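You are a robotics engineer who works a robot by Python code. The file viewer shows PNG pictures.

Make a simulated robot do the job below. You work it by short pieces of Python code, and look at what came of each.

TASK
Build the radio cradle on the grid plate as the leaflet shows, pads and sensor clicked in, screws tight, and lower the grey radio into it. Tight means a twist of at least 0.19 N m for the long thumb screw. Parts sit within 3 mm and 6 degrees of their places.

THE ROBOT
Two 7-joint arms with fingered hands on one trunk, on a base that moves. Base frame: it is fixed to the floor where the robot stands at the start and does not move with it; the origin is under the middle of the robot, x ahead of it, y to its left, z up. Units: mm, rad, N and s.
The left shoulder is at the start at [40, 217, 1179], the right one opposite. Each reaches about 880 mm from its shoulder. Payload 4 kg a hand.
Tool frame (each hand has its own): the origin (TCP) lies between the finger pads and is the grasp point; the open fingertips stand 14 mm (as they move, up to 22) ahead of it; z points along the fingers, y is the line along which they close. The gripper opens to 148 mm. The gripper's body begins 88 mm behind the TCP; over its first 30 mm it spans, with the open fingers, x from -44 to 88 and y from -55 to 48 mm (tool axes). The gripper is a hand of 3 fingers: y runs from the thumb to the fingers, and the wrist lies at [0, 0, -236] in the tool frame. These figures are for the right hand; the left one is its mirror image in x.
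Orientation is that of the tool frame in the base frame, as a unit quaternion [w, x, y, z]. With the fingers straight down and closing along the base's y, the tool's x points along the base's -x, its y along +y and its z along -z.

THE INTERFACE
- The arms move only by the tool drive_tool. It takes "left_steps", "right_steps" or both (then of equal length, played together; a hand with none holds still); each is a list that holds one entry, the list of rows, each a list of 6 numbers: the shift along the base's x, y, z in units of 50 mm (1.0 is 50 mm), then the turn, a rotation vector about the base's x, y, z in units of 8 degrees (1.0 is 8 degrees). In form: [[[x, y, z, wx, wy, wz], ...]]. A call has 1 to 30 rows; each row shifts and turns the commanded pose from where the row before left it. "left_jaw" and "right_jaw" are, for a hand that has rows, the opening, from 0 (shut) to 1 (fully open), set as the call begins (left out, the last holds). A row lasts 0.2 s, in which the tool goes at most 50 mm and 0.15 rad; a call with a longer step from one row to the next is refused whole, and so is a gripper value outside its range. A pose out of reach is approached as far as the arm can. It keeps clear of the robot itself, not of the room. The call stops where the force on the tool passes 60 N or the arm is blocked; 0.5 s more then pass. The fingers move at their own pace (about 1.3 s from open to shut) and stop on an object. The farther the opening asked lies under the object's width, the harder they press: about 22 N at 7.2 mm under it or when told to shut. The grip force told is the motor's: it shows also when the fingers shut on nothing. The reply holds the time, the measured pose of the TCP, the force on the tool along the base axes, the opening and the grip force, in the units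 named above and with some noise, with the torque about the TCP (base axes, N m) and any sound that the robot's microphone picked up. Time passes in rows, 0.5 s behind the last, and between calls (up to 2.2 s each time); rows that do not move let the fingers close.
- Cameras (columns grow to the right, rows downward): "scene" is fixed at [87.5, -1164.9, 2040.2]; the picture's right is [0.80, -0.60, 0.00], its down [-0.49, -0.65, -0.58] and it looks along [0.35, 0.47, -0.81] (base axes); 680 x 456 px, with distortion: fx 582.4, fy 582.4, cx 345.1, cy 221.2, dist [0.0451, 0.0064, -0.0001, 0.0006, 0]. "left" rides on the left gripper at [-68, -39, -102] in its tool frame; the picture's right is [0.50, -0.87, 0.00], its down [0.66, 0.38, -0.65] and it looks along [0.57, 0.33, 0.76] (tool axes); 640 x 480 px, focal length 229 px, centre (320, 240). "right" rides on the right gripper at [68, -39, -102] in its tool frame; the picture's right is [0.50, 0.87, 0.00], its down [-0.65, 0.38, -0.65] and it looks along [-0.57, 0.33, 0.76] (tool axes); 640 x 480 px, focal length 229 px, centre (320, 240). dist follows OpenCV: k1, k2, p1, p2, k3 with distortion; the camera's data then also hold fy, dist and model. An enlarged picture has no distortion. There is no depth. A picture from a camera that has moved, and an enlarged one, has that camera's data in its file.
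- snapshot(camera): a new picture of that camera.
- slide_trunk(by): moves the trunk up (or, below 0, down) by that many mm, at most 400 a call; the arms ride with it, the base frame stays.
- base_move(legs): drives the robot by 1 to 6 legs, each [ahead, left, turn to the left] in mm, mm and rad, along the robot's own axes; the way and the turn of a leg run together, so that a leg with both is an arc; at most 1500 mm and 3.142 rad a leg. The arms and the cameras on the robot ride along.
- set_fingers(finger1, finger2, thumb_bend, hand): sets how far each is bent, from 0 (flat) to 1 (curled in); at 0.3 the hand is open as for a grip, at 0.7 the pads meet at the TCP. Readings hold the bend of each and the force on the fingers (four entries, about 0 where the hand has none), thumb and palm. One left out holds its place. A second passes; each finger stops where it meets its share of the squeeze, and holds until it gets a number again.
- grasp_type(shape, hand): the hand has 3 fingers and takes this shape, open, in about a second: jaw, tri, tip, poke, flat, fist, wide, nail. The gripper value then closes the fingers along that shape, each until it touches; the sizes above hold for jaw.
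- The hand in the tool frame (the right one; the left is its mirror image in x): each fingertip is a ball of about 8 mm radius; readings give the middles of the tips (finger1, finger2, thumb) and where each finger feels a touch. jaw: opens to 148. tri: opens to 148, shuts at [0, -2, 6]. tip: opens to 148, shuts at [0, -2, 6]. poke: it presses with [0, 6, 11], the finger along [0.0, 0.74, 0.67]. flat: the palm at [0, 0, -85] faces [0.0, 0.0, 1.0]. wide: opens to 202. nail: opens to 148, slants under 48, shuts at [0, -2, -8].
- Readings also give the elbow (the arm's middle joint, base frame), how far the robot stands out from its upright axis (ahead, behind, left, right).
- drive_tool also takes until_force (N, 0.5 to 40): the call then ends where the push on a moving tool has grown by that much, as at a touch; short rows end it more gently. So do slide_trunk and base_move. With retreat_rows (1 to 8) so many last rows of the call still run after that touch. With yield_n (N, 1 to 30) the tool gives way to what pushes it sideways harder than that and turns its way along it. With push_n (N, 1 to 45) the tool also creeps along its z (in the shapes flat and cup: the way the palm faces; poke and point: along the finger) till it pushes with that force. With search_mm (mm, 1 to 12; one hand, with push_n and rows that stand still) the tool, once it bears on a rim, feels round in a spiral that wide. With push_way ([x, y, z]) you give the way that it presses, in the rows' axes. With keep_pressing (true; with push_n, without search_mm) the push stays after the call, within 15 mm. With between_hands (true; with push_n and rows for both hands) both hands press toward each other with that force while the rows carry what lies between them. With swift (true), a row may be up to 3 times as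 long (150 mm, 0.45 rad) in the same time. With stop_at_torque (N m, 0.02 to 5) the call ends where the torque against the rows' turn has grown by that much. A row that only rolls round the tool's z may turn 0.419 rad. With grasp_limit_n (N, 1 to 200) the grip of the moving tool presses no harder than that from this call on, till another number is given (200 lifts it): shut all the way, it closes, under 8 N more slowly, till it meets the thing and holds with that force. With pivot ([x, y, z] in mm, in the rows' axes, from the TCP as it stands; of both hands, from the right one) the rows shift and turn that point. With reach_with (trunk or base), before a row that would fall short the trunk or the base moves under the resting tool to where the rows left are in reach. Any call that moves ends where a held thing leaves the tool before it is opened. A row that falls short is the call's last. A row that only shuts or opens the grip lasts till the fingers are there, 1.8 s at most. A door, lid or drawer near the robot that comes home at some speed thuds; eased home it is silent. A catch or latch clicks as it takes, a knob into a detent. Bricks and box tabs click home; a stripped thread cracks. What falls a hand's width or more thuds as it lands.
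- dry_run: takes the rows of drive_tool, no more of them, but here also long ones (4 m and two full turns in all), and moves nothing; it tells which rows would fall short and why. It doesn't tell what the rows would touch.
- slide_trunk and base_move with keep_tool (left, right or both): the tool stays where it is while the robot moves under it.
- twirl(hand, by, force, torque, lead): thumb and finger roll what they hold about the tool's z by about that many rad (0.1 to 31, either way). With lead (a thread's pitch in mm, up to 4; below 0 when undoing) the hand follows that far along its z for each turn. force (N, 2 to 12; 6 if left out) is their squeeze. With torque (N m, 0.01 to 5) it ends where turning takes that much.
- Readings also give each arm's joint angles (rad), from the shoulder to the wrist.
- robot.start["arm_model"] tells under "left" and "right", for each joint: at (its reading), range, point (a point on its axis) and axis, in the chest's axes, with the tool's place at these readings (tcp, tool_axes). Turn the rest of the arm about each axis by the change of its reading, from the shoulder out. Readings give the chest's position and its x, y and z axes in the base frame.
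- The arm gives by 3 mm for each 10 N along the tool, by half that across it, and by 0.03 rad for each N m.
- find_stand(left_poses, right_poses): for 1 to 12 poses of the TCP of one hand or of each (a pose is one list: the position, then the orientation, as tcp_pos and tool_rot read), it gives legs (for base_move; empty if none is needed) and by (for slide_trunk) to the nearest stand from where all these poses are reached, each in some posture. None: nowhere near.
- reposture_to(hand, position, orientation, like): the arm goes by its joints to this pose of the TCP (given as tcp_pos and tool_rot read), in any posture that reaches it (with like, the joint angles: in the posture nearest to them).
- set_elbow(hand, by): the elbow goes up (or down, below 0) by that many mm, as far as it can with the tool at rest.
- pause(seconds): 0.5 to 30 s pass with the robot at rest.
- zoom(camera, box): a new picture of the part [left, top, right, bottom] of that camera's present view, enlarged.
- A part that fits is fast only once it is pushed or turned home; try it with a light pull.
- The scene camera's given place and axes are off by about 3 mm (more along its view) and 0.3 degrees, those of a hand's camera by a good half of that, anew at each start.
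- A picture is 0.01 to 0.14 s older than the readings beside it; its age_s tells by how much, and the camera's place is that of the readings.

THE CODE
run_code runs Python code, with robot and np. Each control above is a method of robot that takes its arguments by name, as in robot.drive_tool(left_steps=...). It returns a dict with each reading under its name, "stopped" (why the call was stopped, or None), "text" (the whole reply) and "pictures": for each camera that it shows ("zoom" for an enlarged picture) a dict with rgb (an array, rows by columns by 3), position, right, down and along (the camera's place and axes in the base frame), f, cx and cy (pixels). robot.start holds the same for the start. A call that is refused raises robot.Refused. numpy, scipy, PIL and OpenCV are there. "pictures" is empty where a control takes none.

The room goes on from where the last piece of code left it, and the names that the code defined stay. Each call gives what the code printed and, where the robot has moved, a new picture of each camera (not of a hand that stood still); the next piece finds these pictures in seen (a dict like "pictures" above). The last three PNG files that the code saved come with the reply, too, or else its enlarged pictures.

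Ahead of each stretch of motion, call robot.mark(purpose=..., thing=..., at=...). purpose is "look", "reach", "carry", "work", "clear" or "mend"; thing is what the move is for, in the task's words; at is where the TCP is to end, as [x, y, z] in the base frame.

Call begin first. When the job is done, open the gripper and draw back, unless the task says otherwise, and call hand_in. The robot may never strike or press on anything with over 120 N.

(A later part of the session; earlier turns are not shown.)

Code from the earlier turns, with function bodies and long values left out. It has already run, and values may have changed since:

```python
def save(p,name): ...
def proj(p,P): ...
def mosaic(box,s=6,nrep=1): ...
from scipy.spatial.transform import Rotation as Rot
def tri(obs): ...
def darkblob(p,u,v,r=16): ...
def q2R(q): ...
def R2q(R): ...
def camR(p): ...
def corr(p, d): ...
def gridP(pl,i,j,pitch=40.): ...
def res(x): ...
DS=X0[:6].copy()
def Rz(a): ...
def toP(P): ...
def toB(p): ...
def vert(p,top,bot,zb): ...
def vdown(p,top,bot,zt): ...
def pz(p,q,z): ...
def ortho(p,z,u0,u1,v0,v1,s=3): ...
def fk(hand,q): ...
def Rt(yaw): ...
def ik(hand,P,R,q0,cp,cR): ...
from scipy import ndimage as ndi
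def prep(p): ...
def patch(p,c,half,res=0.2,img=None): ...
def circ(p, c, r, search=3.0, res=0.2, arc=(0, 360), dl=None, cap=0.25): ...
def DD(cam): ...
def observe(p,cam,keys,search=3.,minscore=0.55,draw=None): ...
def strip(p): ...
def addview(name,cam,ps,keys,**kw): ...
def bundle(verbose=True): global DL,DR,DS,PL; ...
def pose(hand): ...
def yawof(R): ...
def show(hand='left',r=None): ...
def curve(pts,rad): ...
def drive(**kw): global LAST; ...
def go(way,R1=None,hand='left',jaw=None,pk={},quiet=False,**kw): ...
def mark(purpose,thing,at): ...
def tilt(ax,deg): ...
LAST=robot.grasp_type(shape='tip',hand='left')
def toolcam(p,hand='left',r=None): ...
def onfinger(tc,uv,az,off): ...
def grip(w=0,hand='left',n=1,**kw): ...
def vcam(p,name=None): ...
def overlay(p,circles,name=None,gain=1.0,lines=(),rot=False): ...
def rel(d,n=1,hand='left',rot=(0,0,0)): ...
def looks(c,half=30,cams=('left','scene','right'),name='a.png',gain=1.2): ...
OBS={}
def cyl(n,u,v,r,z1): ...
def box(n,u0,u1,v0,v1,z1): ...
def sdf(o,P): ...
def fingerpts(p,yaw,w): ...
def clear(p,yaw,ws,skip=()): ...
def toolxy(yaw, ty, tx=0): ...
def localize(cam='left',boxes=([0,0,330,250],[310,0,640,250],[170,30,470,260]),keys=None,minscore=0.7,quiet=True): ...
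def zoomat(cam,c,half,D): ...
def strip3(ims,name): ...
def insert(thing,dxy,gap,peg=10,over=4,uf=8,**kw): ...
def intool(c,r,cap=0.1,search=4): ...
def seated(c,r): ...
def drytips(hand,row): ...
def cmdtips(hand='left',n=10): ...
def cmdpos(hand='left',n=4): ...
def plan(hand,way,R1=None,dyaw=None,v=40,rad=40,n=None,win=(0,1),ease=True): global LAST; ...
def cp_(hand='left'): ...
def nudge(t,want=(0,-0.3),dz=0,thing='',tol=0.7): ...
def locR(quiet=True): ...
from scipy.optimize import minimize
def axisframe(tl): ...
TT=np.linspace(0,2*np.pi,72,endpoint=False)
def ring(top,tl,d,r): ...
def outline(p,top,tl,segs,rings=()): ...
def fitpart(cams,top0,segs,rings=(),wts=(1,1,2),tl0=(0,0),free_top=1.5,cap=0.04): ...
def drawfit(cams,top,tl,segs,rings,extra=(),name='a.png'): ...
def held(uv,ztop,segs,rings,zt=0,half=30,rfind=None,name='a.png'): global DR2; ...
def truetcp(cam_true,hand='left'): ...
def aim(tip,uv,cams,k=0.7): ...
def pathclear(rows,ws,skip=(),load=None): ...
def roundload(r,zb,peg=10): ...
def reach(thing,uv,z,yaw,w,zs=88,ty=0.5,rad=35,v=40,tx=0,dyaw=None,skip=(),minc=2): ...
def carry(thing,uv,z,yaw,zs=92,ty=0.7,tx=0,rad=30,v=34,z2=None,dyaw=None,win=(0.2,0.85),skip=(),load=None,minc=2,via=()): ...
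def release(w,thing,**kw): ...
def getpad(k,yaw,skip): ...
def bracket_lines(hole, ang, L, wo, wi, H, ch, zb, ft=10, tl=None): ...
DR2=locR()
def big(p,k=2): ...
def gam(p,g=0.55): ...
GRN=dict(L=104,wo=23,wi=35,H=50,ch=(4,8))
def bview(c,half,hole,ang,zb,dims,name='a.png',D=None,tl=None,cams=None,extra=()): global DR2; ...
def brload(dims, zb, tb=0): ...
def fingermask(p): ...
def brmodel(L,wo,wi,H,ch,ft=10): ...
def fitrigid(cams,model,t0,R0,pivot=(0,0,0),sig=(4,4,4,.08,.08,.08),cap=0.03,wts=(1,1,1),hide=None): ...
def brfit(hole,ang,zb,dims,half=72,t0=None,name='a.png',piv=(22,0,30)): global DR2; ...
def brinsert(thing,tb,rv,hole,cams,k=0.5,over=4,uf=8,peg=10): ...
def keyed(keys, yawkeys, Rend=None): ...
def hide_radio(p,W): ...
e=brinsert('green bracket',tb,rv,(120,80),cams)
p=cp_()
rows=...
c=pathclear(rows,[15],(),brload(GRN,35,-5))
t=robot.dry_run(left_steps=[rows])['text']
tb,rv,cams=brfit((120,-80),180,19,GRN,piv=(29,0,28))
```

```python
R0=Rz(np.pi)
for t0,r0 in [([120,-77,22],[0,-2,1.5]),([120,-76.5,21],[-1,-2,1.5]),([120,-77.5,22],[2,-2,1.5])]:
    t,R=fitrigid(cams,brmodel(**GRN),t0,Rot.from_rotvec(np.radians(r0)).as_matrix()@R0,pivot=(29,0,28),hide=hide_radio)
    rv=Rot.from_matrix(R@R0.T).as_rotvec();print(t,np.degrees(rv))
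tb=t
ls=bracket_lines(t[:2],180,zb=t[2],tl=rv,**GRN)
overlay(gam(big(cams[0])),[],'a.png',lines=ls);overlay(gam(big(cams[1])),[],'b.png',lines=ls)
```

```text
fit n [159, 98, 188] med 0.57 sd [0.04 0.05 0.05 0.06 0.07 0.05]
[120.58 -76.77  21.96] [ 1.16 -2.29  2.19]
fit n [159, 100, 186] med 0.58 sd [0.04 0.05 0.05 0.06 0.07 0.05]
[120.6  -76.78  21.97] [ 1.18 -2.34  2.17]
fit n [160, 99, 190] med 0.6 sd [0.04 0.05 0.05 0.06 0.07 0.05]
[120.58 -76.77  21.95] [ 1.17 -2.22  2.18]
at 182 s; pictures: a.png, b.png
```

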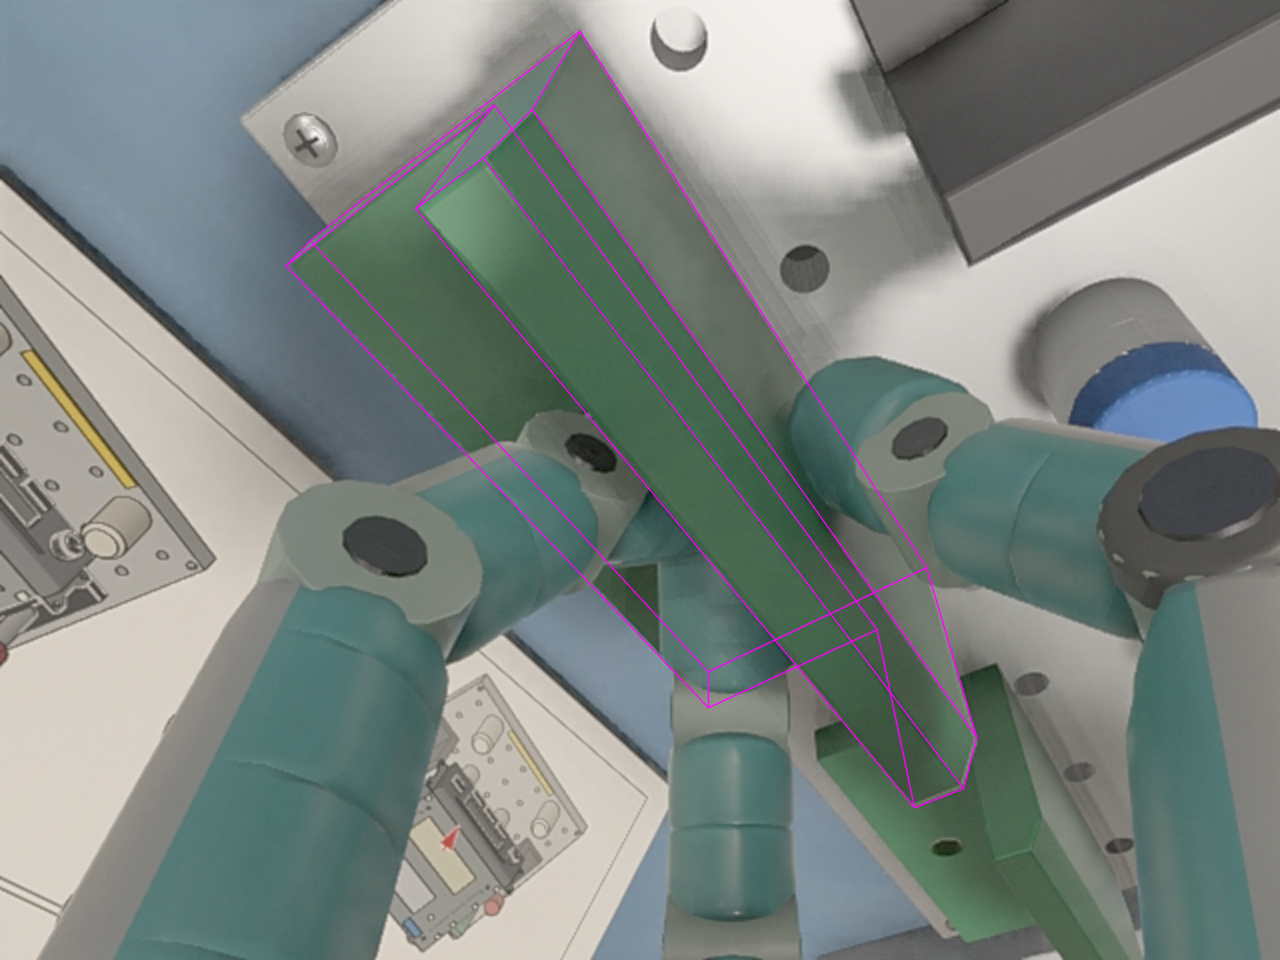

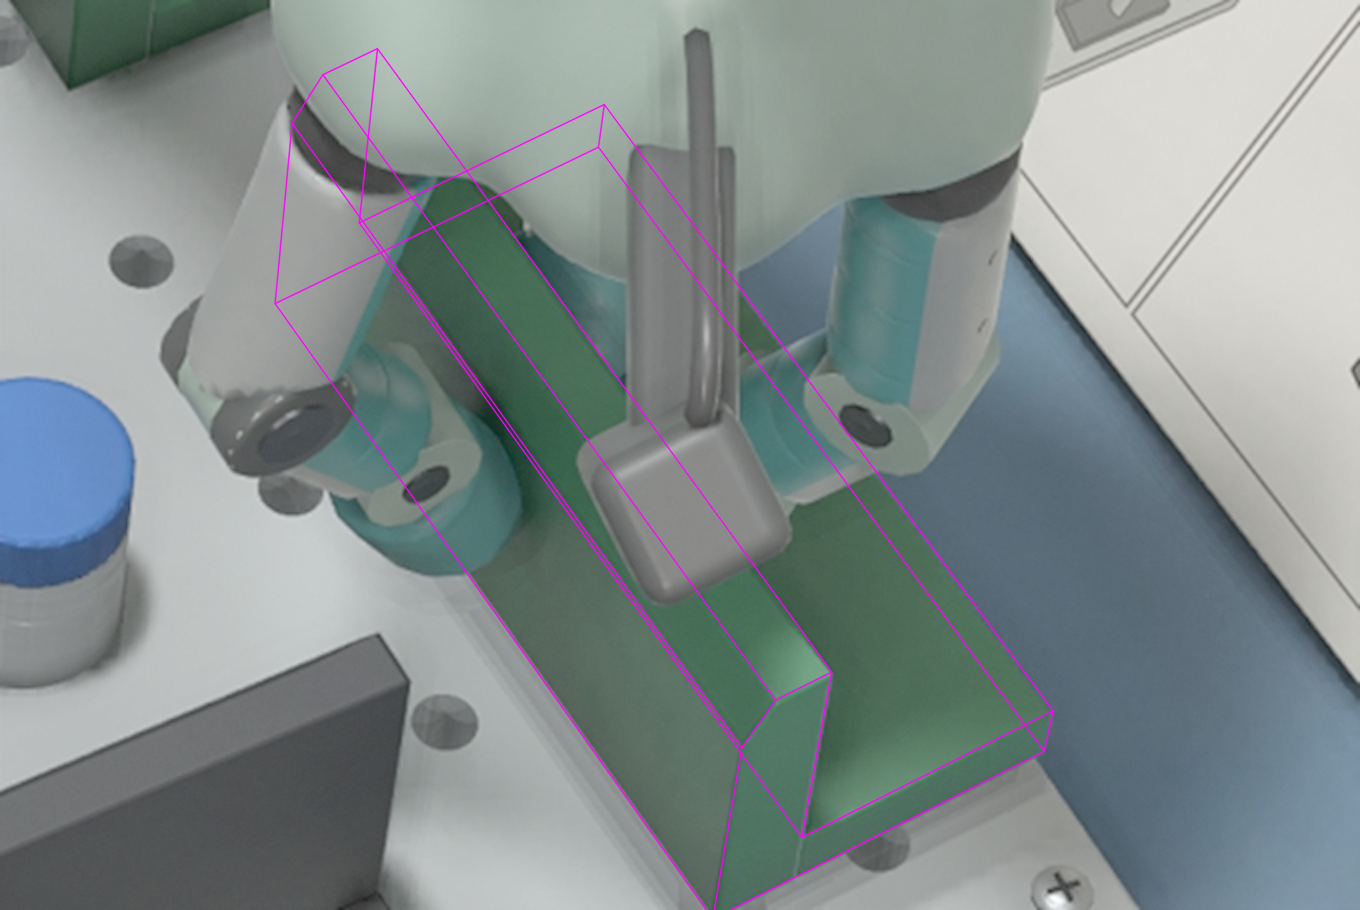

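```python
print(clear((97,-78,34),-92,[15,42]))
e=brinsert('green bracket',tb,rv,(120,-80),cams)
tb,rv,cams=brfit((120,-80),180,max(e,0),GRN,piv=(29,0,28))
box('GRf',85,134,-132,-28,10);box('GRw',85,97,-132,-28,50)
overlay(gam(big(zoomat('right',(175,206,35),50,DR2))),[((175,206,z),r) for z,r in [(68.7,13),(55,13),(2,7.5)]],'b.png',rot=True)
```

```text
(4.9, 'BRw')
cmd-true [ 0.09 -0.39 -0.78] shift [ 0.78 -1.47] gap 21.11062668495949
l t 183.8 p [ 98.51 -77.23  32.24] yaw -92.2 z [-41.26 -17.28] F [ 0.22 -0.06  6.1 ] T [-0.04  0.03  0.  ] w 14.2 g 15.2 j7 -2.471 | stop: None
   > left joints allow a turn about the tool's z of: [0.524, -5.76]
   seat expected at z 33.8
loc 8 [ 0.67  1.1   0.19 -1.4  -0.47 -0.77] 0.3623360249268003
locR 13 [-0.32 -0.8   0.15  1.56 -0.89  0.96] 0.43
fit n [213, 142, 203] med 0.48 sd [0.03 0.05 0.06 0.06 0.05 0.04]
hole bottom [119.94 -79.46  -0.07] rot deg [ 0.25  0.16 -0.35] pegs [120.16 -39.41  -9.89] [ 119.66 -119.41  -10.24]
at 184 s; pictures: scene, left, a.png, b.png
```

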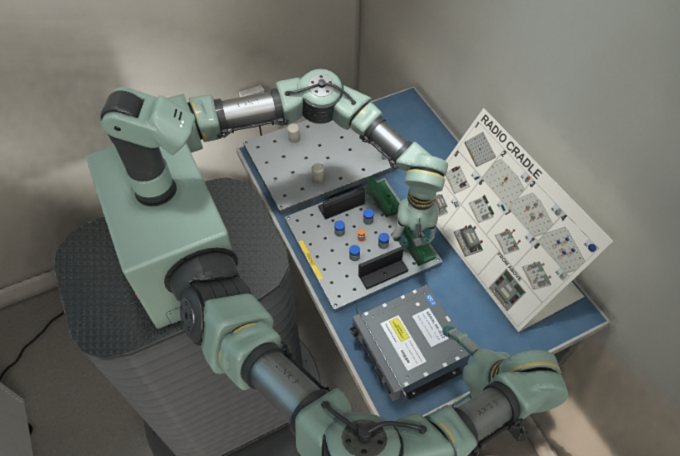

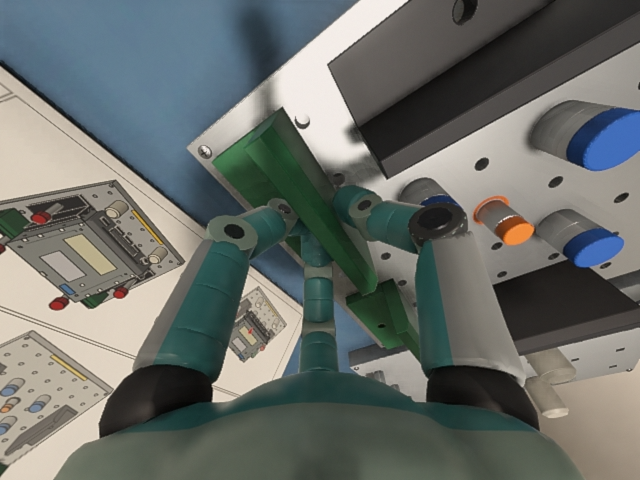

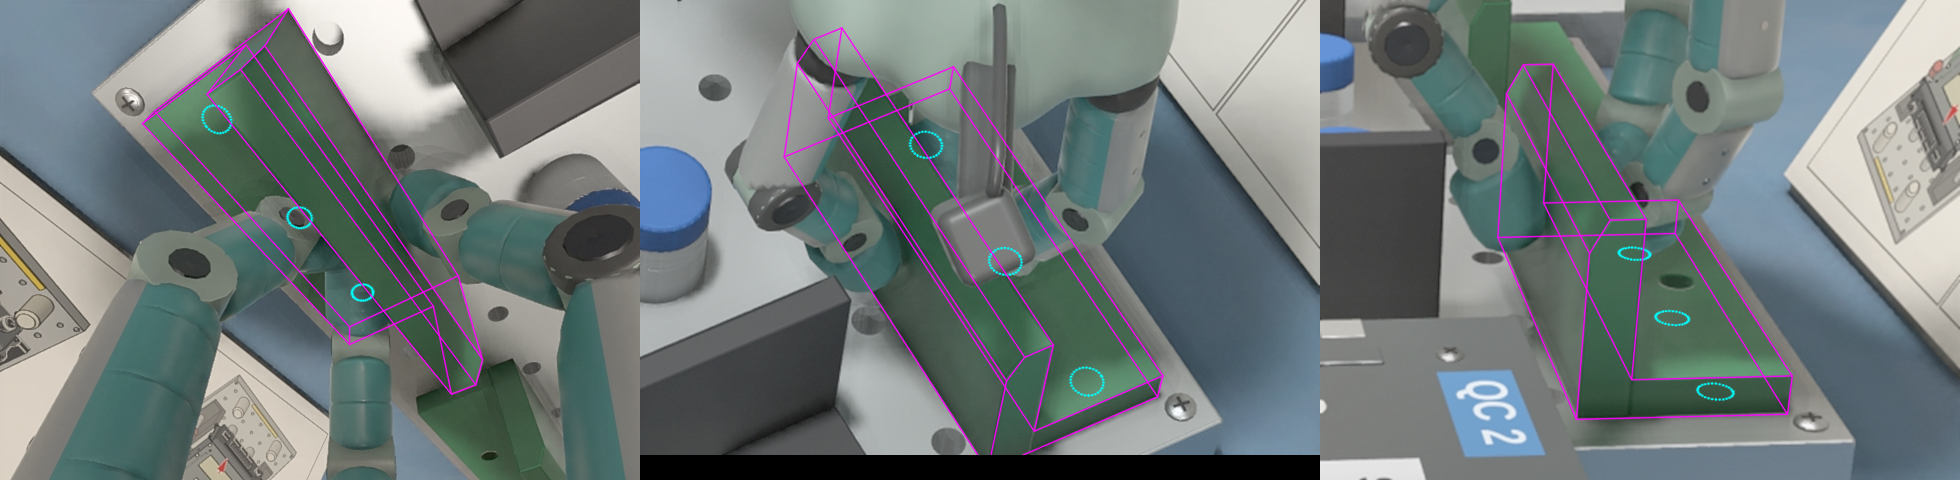

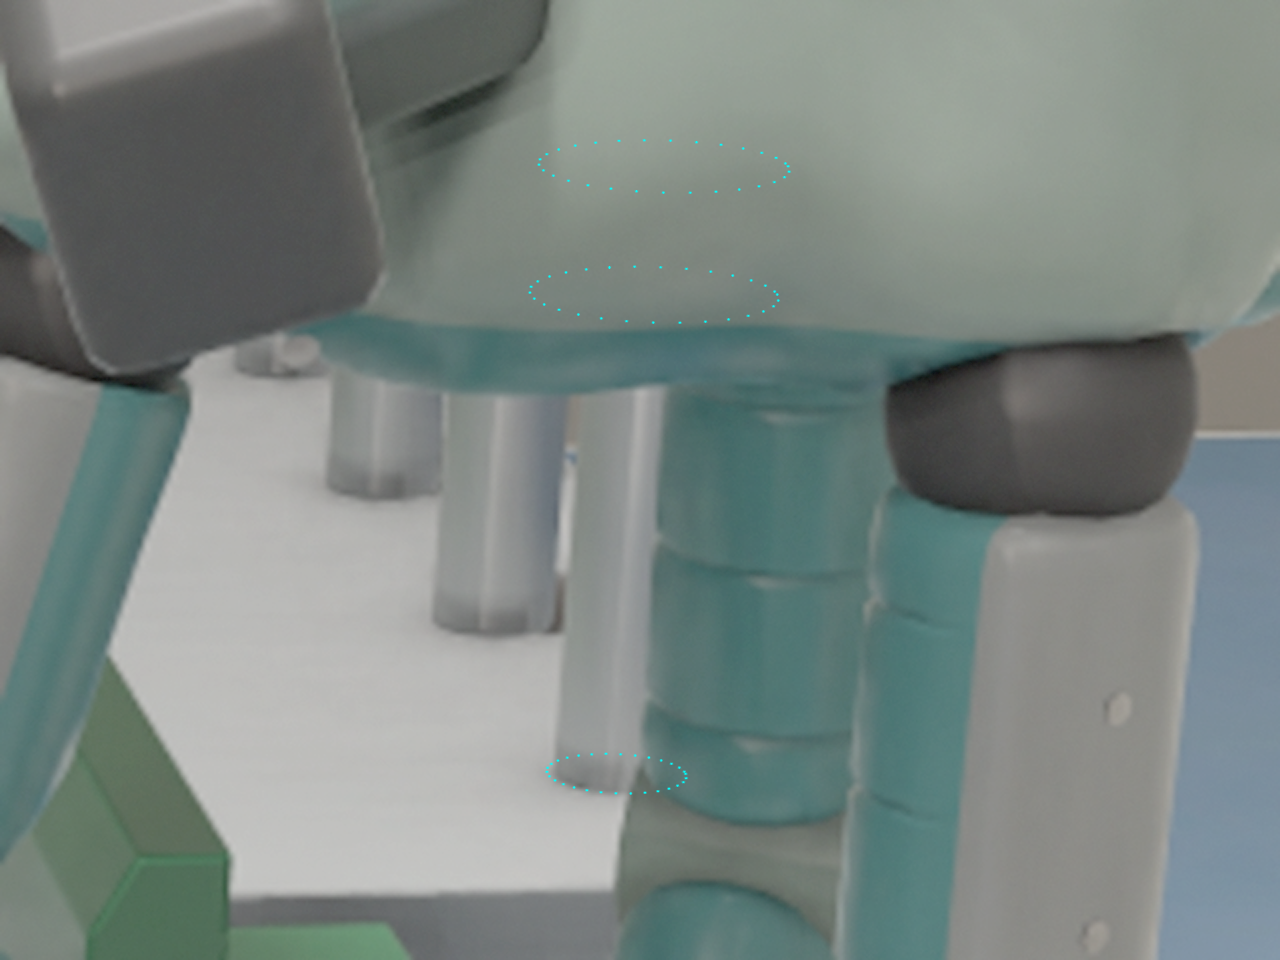

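```python
release(40,'green bracket')
print([(y,clear((175,206,68),y,[37,24],['scr0'])[0]) for y in range(-60,61,15)])
reach('thumb screw',(175,206),68,-30,38,ty=0.7,tx=0.3,zs=108,skip=['scr0'],rad=30)
cc,t,a=intool((175,206,68.7),12.6)
DR2=locR()
overlay(gam(big(zoomat('right',(175,206,35),50,DR2))),[((175,206,z),r) for z,r in [(68.7,13),(55,13),(2,7)]],'b.png',rot=True)
```

```text
[(-60, 1.0), (-45, 4.1), (-30, 12.5), (-15, 23.0), (0, 32.6), (15, 23.0), (30, 12.5), (45, 4.1), (60, 1.0)]
clear (-1.9, 'GRw', 0) 13
Traceback (most recent call last):
  File "code67", line 4, in <module>
    reach('thumb screw',(175,206),68,-30,38,ty=0.7,tx=0.3,zs=108,skip=['scr0'],rad=30)
    ~~~~~^^^^^^^^^^^^^^^^^^^^^^^^^^^^^^^^^^^^^^^^^^^^^^^^^^^^^^^^^^^^^^^^^^^^^^^^^^^^^
  File "code41", line 18, in reach
    c=pathclear(rows,[w,LAST['left_width']],skip);print('clear',c,len(rows));assert c[0]>minc
                                                                                    ^^^^^^^^^
AssertionError
at 185 s; pictures: scene, left
```

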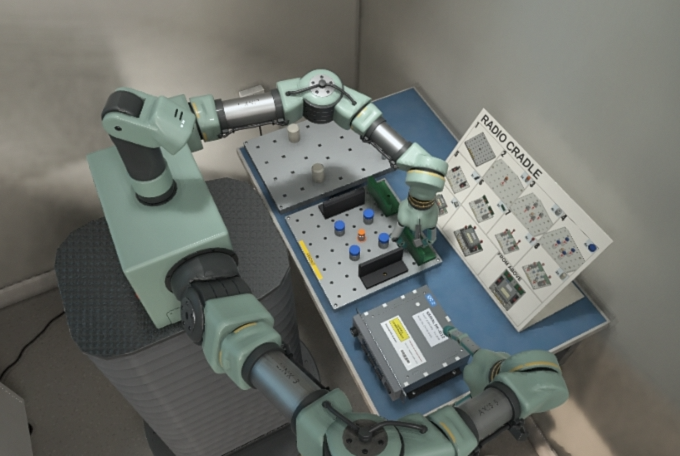

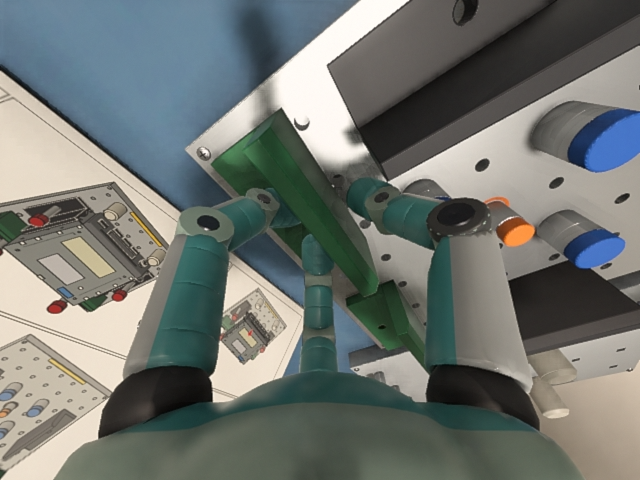

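```python
show();print(LAST['left_fingertips'],LAST['left_finger forces'],LAST['left_bend'],cp_())
r=robot.snapshot(camera='left');print([k for k in r.keys()]);print(r['text'])
save(r['pictures']['left'],'a.png')
```

```text
l t 184.5 p [ 96.75 -77.06  31.74] yaw -92.3 z [-47.12 -14.81] F [ 0.07 -0.39  0.7 ] T [ 0.03  0.02 -0.01] w 21.0 g 0.0 j7 -2.471 | stop: None
   > left joints allow a turn about the tool's z of: [0.524, -5.76]
[[-6.2, 7.2, 5.3], [10.9, 7.1, 1.5], [0.0, -21.6, 6.4]] [0.1, 0.1, 0.1, 0.0, 0.0, 0.0] [0.7, 0.69, 0.63] [ 97.42 -76.61  32.25]
['stopped', 'text', 'taken', 'pictures']
taken
at 185 s; pictures: scene, a.png
```

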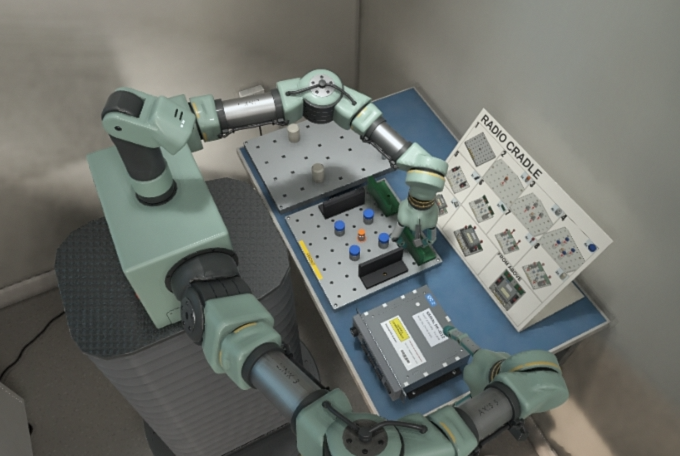

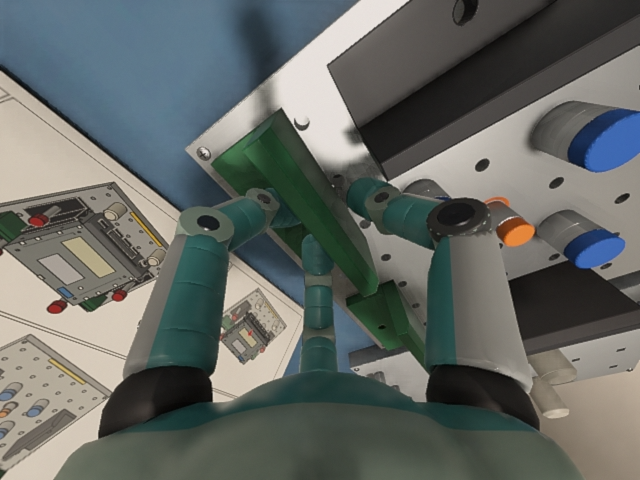

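```python
LAST=dict(LAST);LAST['left_width']=38.
p=cp_();t=np.array([175,206.])-toolxy(-10,0.7,0.3)
rows=plan('left',[(p[0]+5,p[1],108),(*t,108),(*t,68)],Rt(-10),v=36,rad=30,win=(0.25,0.85))
c=pathclear(rows,[38],['scr0']);print(c,len(rows));assert c[0]>2
mark('reach','thumb screw',(*t,68));drive(left_steps=[rows],left_jaw=38/148);show()
cc,t,a=intool((175,206,68.7),12.6)
DR2=locR()
overlay(gam(big(zoomat('right',(175,206,35),50,DR2))),[((175,206,z),r) for z,r in [(68.7,13),(55,13),(2,7)]],'b.png',rot=True)
```

```text
(5.0, 'GRw', 1) 17
l t 188.6 p [174.64 205.32  68.64] yaw -10.1 z [-2.04  5.98] F [ 0.43 -0.12  0.3 ] T [-0.01 -0.01  0.  ] w 38.2 g 0.1 j7 -1.515 | stop: None
   > left joints allow a turn about the tool's z of: [1.396, -4.887]
part [174.25 206.41  68.7 ] 1.95 in tool [ 0.58  1.   -0.05] tcp [174.64 205.32  68.64]
at 189 s; pictures: scene, left, b.png
```

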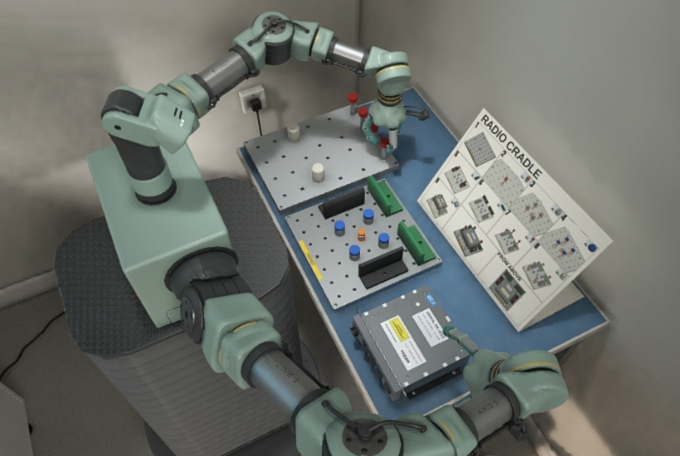

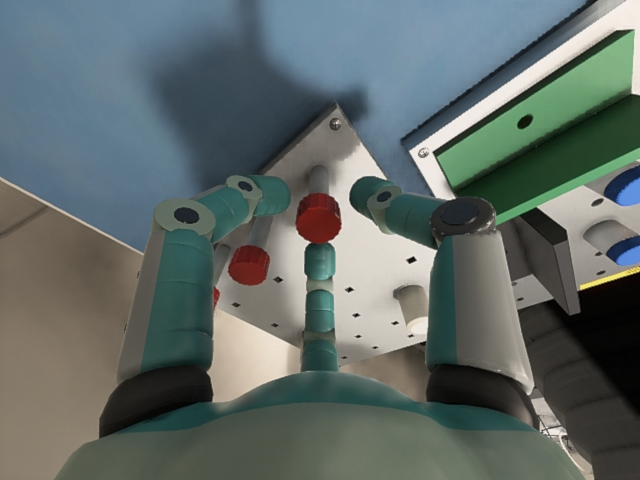

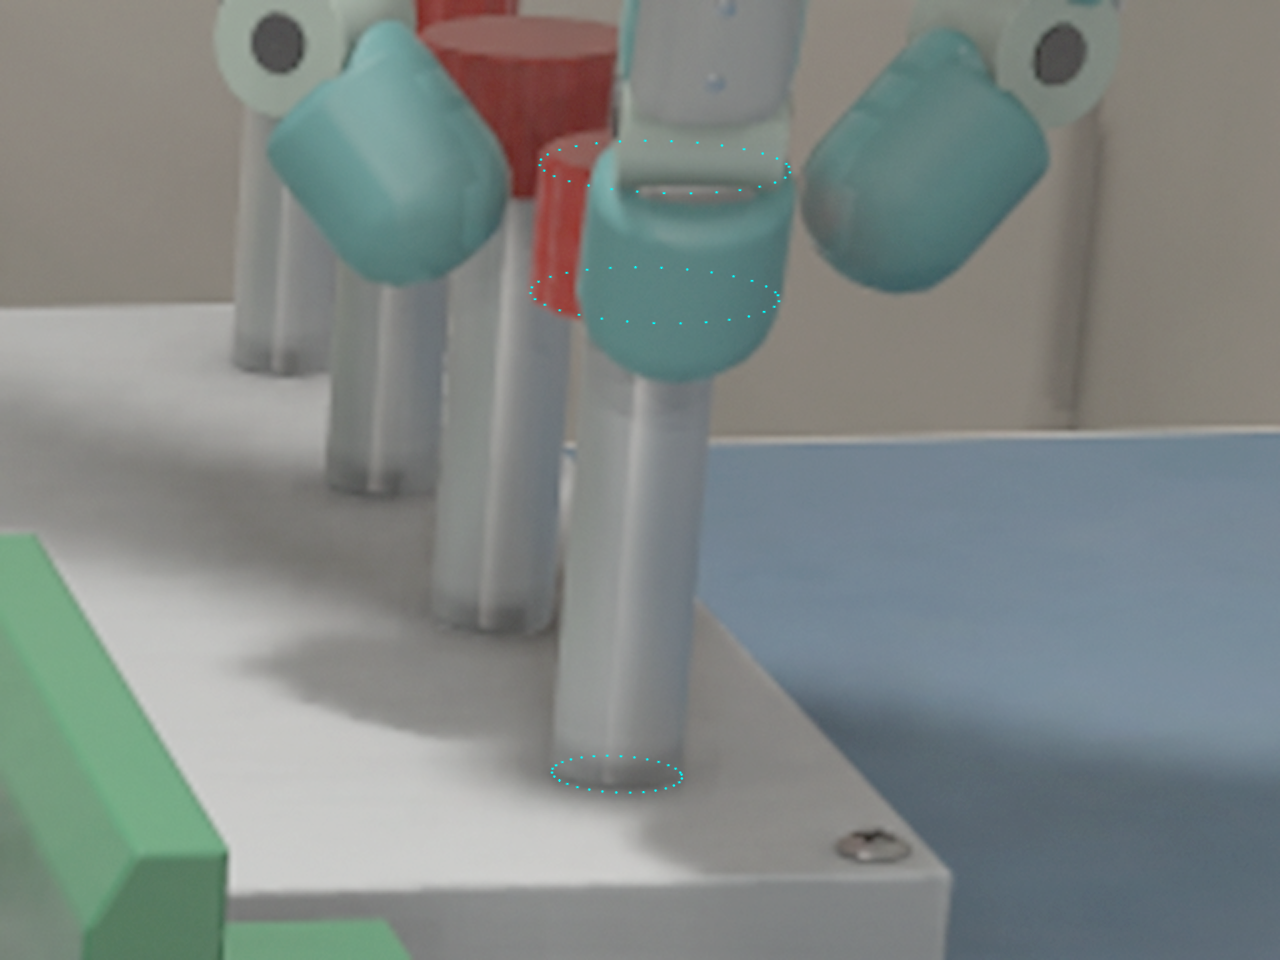

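```python
grip(0,grasp_limit_n=12);del OBS['scr0']
def scrload(p,yaw): return np.r_[p+np.c_[7*np.cos(TT[::9]),7*np.sin(TT[::9]),0*TT[::9]-66],[p-[0,0,86]]]
carry('thumb screw',(120,-80),103,40,zs=128,z2=124,ty=0.7,tx=0.3,load=scrload,rad=25,via=[(135,130,128)],v=36)
print(LAST['left_fingertips'],LAST['left_finger forces'])
D=localize(quiet=False);DR2=locR(False)
mid=(120,-80,55)
cams=[zoomat('left',(120,-80,75),45,D),zoomat('scene',mid,55,DS),zoomat('right',mid,58,DR2)]
m=[((120,-80,104),12.7),((120,-80,90),12.7),((120,-80,37),7),((120,-80,20),4),((120,-80,10),4.3)]
strip3([overlay(gam(p,.7),m,rot=(k==2)) for k,p in enumerate(cams)],'a.png')
overlay(gam(zoomat('right',(120,-80,24),20,DR2),.7),m,'b.png',rot=True)
```

```text
l t 190.0 p [174.71 205.54  68.24] yaw -10.2 z [-2.03  5.99] F [0.06 0.22 0.6 ] T [ 0.01 -0.04 -0.01] w 22.1 g 12.4 j7 -1.515 | stop: None
   > left joints allow a turn about the tool's z of: [1.396, -4.887]
   tips [[-17.7, 8.6, 4.8], [14.9, 8.8, 5.8], [0.0, -18.0, 4.8]] [9.9, 10.2, 0.0, 0.1, 9.6, 0.0]
clear (7.0, 'load-GRf', 11) 12
l t 192.9 p [120.92 -79.98 103.54] yaw 40.1 z [ 2.67 -0.95] F [-0.02 -0.41 -0.7 ] T [0.01 0.04 0.01] w 22.5 g 8.6 j7 -0.279 | stop: None
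   > left joints allow a turn about the tool's z of: [2.618, -3.665]
[[-17.6, 9.2, 6.2], [14.9, 8.8, 5.8], [0.0, -18.0, 4.8]] [7.4, 7.1, 0.0, 0.0, 7.0, 0.1]
loc 7 [ 0.01  0.45  0.23 -1.03 -0.72  0.39] 0.1945968554527958
locR 15 [ 0.52 -0.07  0.1  -0.08  1.77  0.6 ] 0.26
at 193 s; pictures: scene, left, a.png, b.png
```

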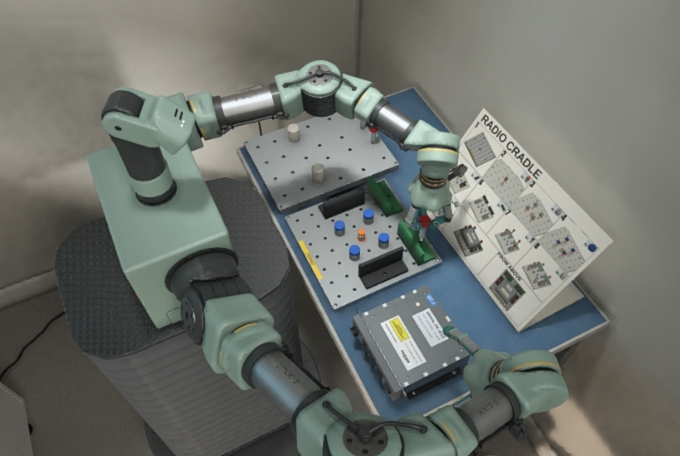

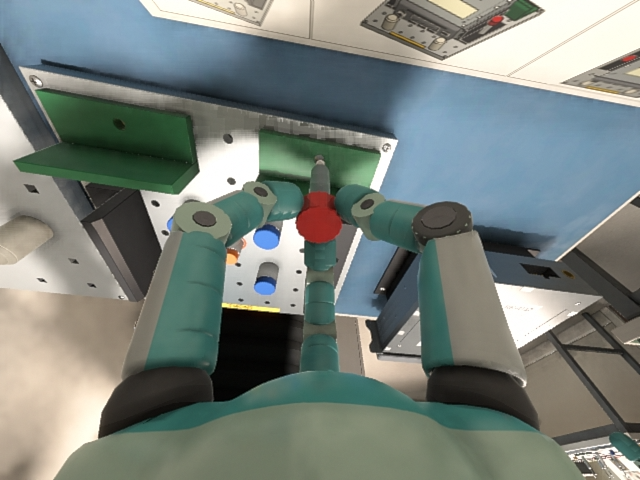

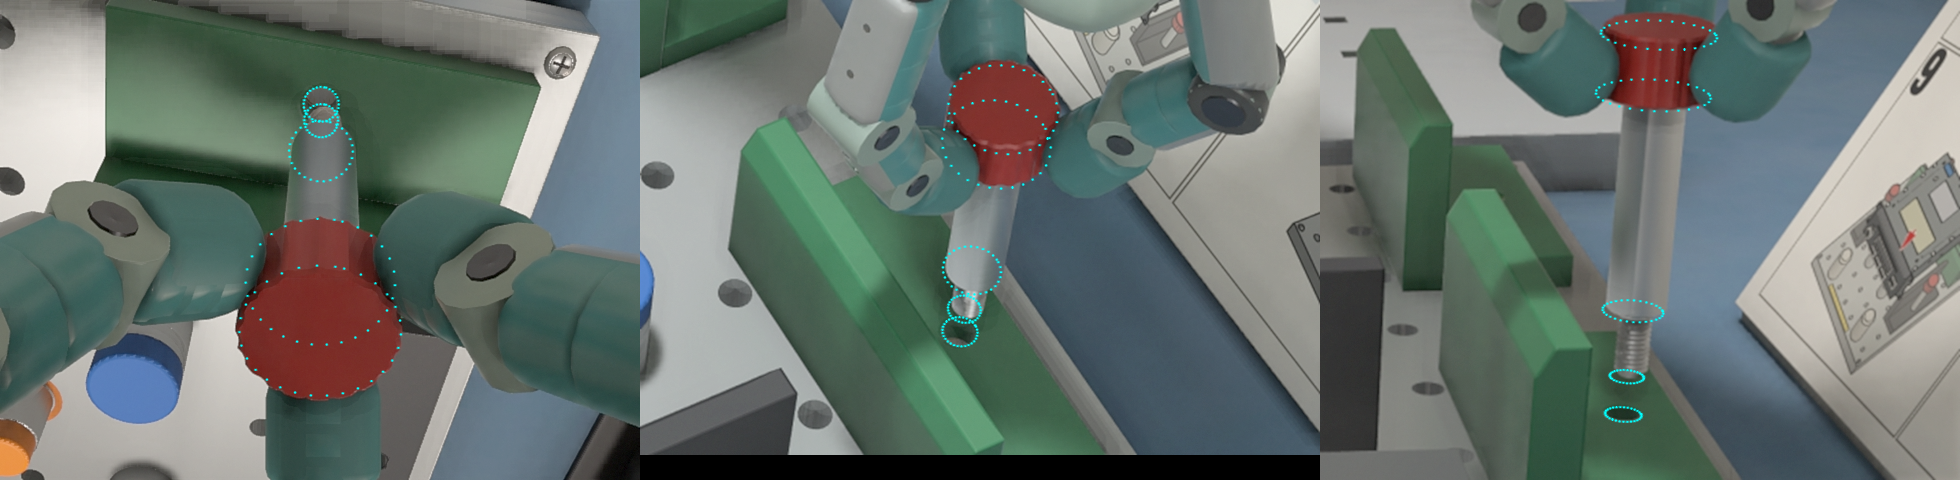

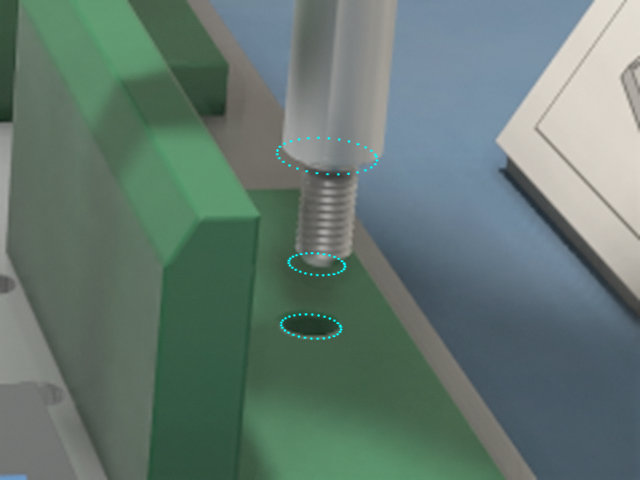

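```python
SCREW=([(0,14,12.6),(14,67,7),(67,83,3.9)],[(0,12.6)])
def fitpart(cams,top0,segs,rings=(),wts=(1,1,1.5),free_top=2.,cap=0.04,hide=None,rng=4.):
    G=[];Ln=segs[-1][1]
    for p in cams:
        lg=prep(p);G.append((np.stack([ndi.gaussian_filter(lg,(1.0,1.0,0),order=o) for o in [(0,1,0),(1,0,0)]],-1),fingermask(p)))
    def score(x):
        S=0
        for p,(g,m),w in zip(cams,G,wts):
            if w==0: continue
            q,n=outline(p,top0+x[:3],(x[3:]-x[:2])/Ln,segs,rings)
            ix=np.clip(q[:,0],0,m.shape[1]-1.01);iy=np.clip(q[:,1],0,m.shape[0]-1.01);x0=ix.astype(int);y0=iy.astype(int);fx=(ix-x0)[:,None,None];fy=(iy-y0)[:,None,None]
            gg=g[y0,x0]*(1-fx)*(1-fy)+g[y0,x0+1]*fx*(1-fy)+g[y0+1,x0]*(1-fx)*fy+g[y0+1,x0+1]*fx*fy
            e=np.linalg.norm((gg*n[:,None,:]).sum(-1),axis=1);e=e/(e+cap)
            S+=w*np.sum(np.where(m[y0,x0],0.15,e)-0.15)
        return S-np.sum((x[:3]/free_top)**2)
    cand=sorted([(-score(np.array([0,0,0,a,b])),a,b) for a in np.arange(-rng,rng+.1,.5) for b in np.arange(-rng,rng+.1,.5)])[:3]
    rs=[]
    for _,a,b in cand:
        x0=np.array([0,0,0,a,b]);rs.append(minimize(lambda x:-score(x),x0,method='Nelder-Mead',options=dict(initial_simplex=np.r_[[x0],x0+np.eye(5)*.3],xatol=.02,fatol=.05)))
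    s=min(rs,key=lambda s:s.fun);return top0+s.x[:3],(s.x[3:]-s.x[:2])/Ln,-s.fun
LM2={'p%d'%k:(np.array([u,v,32.5]),12.8) for k,(u,v) in enumerate([(40,40),(40,-40),(-39.4,-40),(-40.1,40)])}
def scrfit(uv,ztop,name='a.png',wts=(1,1,1.5)):
    global DR2
    D=localize(quiet=False);DR2=locR(False);mid=(*uv,ztop-48)
    cams=[zoomat('left',(*uv,ztop-28),45,D),zoomat('scene',mid,48,DS),zoomat('right',mid,60,DR2)]
    c=np.array([*uv,ztop],float)
    ca,sa=circ(cams[0],c,12.6,search=5,cap=.1);cb,sb=circ(cams[1],c,12.6,search=5,cap=.1);print('left',ca,round(sa,2),'scene',cb,round(sb,2))
    top=ca
    if cb is not None:
        P,e=tri([(cams[0],*proj(cams[0],toB(ca))),(cams[1],*proj(cams[1],toB(cb)))])
        if e[0]<0.4 and np.linalg.norm(toP(P)-top)<3: top=toP(P)
    top,tl,sc=fitpart(cams,top,*SCREW,wts=wts);tip=top+axisframe(tl)[0]*83
    T=truetcp(cams[0]);print('top',top,'tip',tip,'lean',np.degrees(tl),'score',round(sc),'top-tcp',top-T,'cmd-true',cp_()-T)
    drawfit(cams,top,tl,*SCREW,[((*uv,10),4.3)],name);return top,tl,tip,cams
top,tl,tip,cams=scrfit((120,-80),104.5)
z=zoomat('right',(120,-80,24),12,DR2);print(circ(z,np.array([120,-80,10.]),4.3))
o=ortho_=None
prof=[ndi.map_coordinates(z['rgb'].mean(2),proj(z,toB(top+axisframe(tl)[0]*d+[0,-3.9,0]))[::-1,None],order=1)[0] for d in np.arange(69,81,.05)]
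prof=np.array(prof);prof-=ndi.gaussian_filter1d(prof,25);ps=np.arange(.7,2.5,.01)
print('pitch',ps[np.argmax([abs((prof*np.exp(2j*np.pi*np.arange(len(prof))*.05/p_)).sum()) for p_ in ps])])
```

```text
loc 7 [-0.    0.44  0.25 -1.11 -0.75  0.47] 0.17852641526138516
locR 15 [ 0.52 -0.07  0.11 -0.07  1.78  0.62] 0.25
left [119.53 -79.95 104.5 ] 1.81 scene [120.56 -79.33 104.5 ] 1.94
top [120.42 -79.7  105.02] tip [120.26 -80.44  22.03] lean [-0.11 -0.51] score 497 top-tcp [0.11 0.3  1.3 ] cmd-true [ 0.46 -0.26 -0.85]
(array([120.  , -78.77,  10.  ]), np.float64(1.0260384370883306))
pitch 1.2600000000000005
at 193 s; pictures: scene, a.png
```

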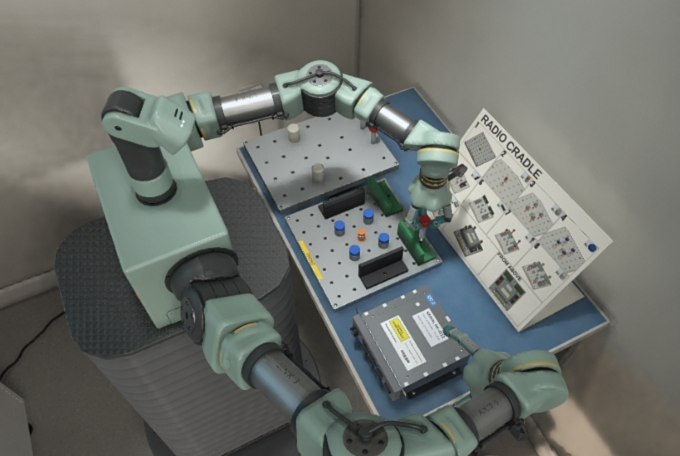

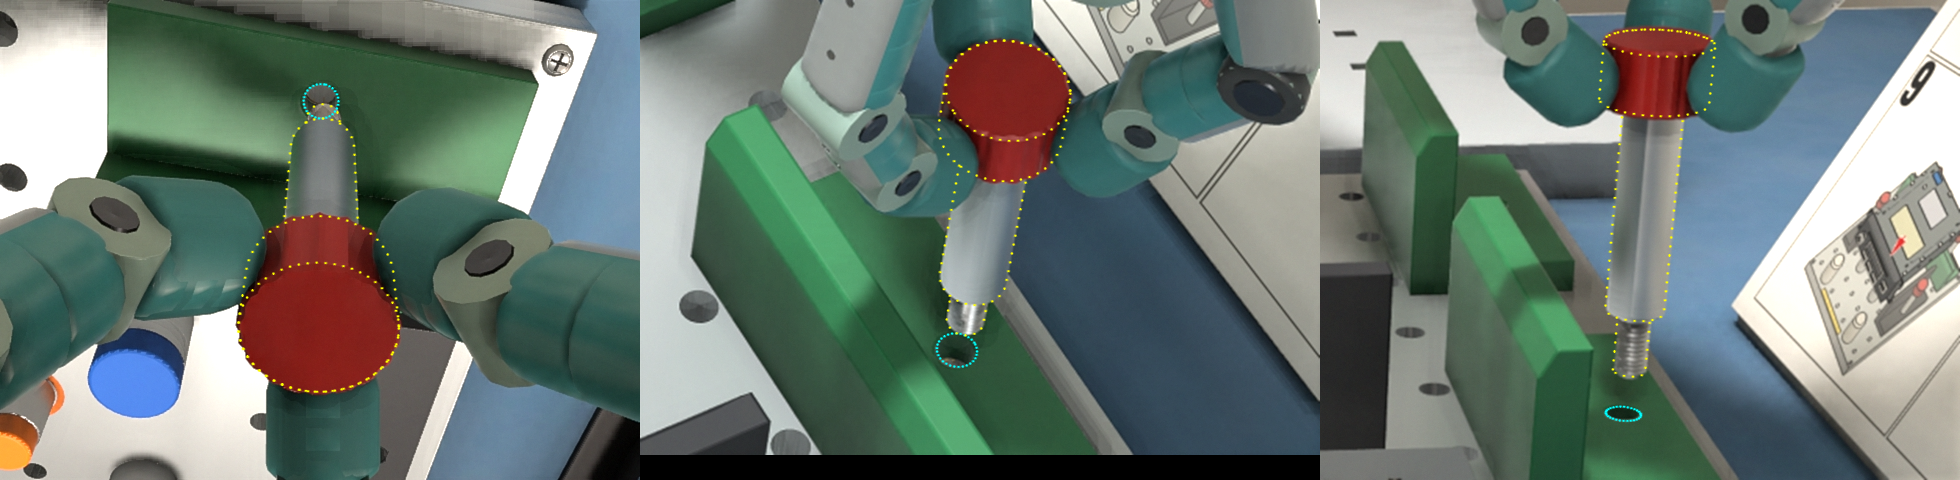

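```python
d=aim(tip,(120,-79.75),cams,k=0.5)
insert('thumb screw',d,tip[2],peg=10,over=6,uf=4)
def scrtop(uv,z0,name='a.png',draw=True):
    global DR2
    D=localize(quiet=True);DR2=locR()
    c=np.array([*uv,z0],float)
    cams=[zoomat('left',(*uv,z0-15),32,D),zoomat('scene',(*uv,z0-35),42,DS),zoomat('right',(*uv,z0-30),50,DR2)]
    ca,sa=circ(cams[0],c,12.6,search=7,cap=.1);cb,sb=circ(cams[1],c,12.6,search=5,cap=.1)
    out=None
    if ca is not None and cb is not None:
        P,e=tri([(cams[0],*proj(cams[0],toB(ca))),(cams[1],*proj(cams[1],toB(cb)))]);out=toP(P);print('head top',out,e,round(sa,2),round(sb,2))
    else: print(ca,cb)
    m=[((*uv,77),12.6),((*uv,10),7)]
    if draw: strip3([overlay(gam(p,.7),m,rot=(k==2)) for k,p in enumerate(cams)],name)
    return out
h=scrtop((120,-80),82)
```

```text
true tcp [120.3  -80.   103.72] read [120.92 -79.98 103.54] cmd-true [ 0.46 -0.26 -0.85] shift [-0.49  0.82]
l t 195.1 p [119.37 -80.38  80.44] yaw 40.0 z [ 0.86 -1.81] F [-0.91 -1.09  0.1 ] T [-0.    0.01  0.02] w 22.7 g 11.3 j7 -0.265 | stop: stopped in row 8 (left hand): the force on the tool changed by as much as was asked; the commanded pose now lies on the row's line, as far along as the tool got
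   > left joints allow a turn about the tool's z of: [2.618, -3.665]
   > stopped in row 8 (left hand): the force on the tool changed by as much as was asked; the commanded pose now lies on the row's line, as far along as the tool got
   seat expected at z 81.5
head top [119.68 -80.26  82.57] [0.1, 0.1] 1.82 1.93
at 195 s; pictures: scene, left, a.png
```

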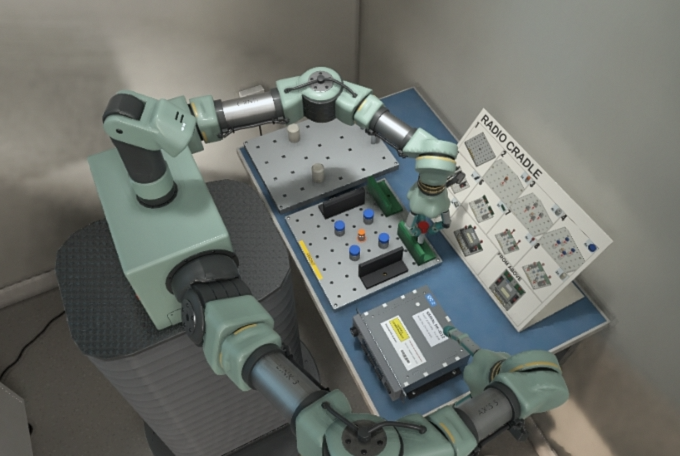

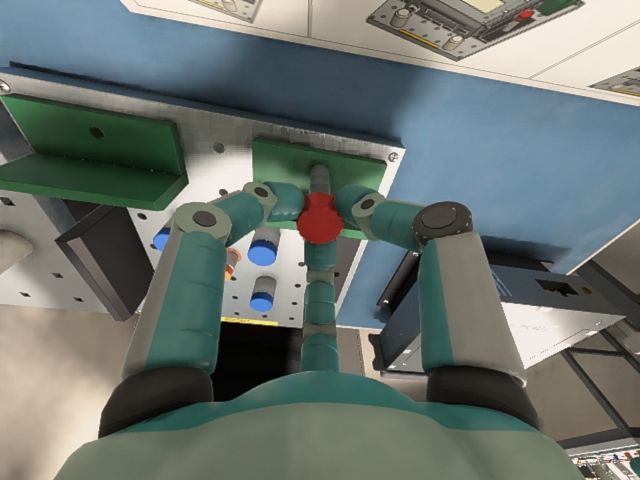

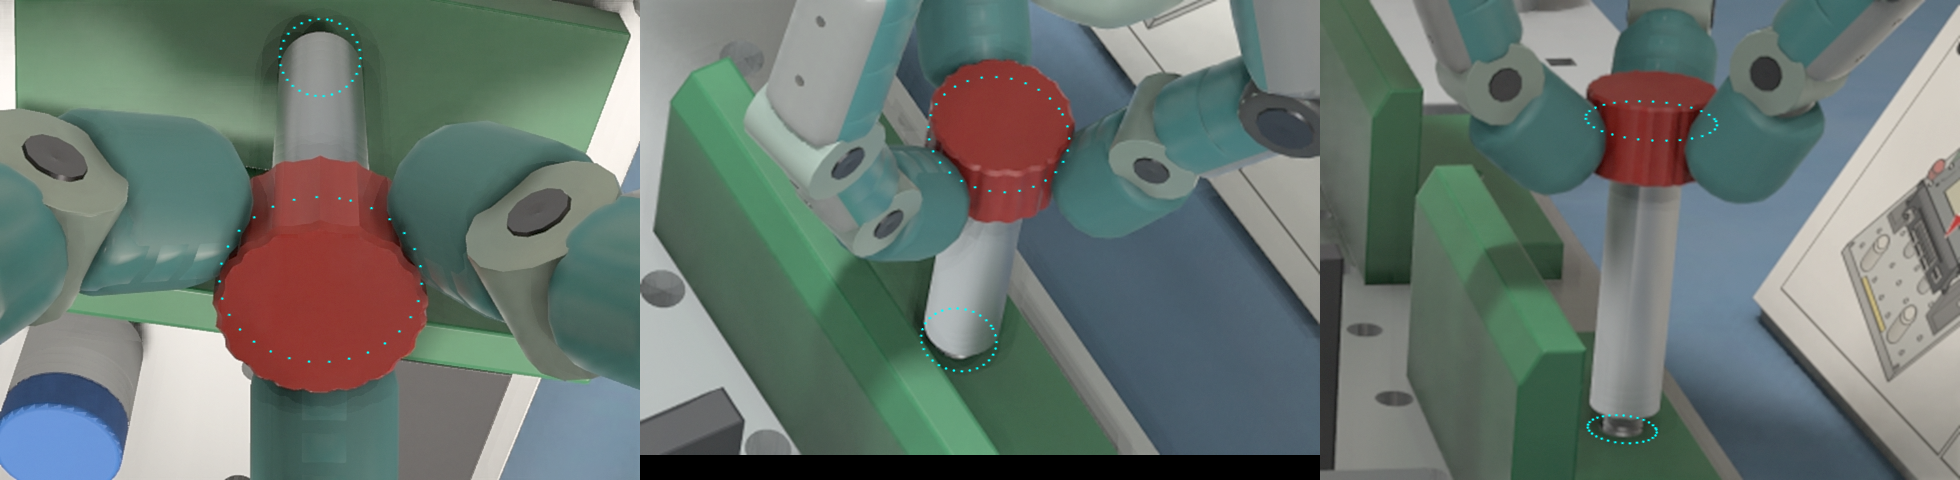

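```python
mark('work','thumb screw',(120,-80,78))
LAST=robot.twirl(hand='left',by=9.5,force=6,torque=0.15,lead=1.25);show();print(LAST['left_fingertips'],LAST['left_joint angles'])
h=scrtop((120,-80),81)
```

```text
l t 233.6 p [119.1  -80.03  79.44] yaw 35.6 z [-3.41  2.89] F [ 0.23 -0.16  0.2 ] T [-0.01 -0.    0.02] w 32.0 g 0.1 j7 -0.314 | stop: None
   > fingers rolled: 9.495
   > strokes: 5
[[-21.2, 12.4, 5.8], [20.9, 11.8, 6.0], [-0.1, -25.8, 6.6]] [1.723, -0.106, -1.925, 1.065, -1.723, 1.583, -0.314]
head top [119.86 -80.07  80.45] [0.09, 0.09] 1.86 1.76
at 234 s; pictures: scene, left, a.png
```

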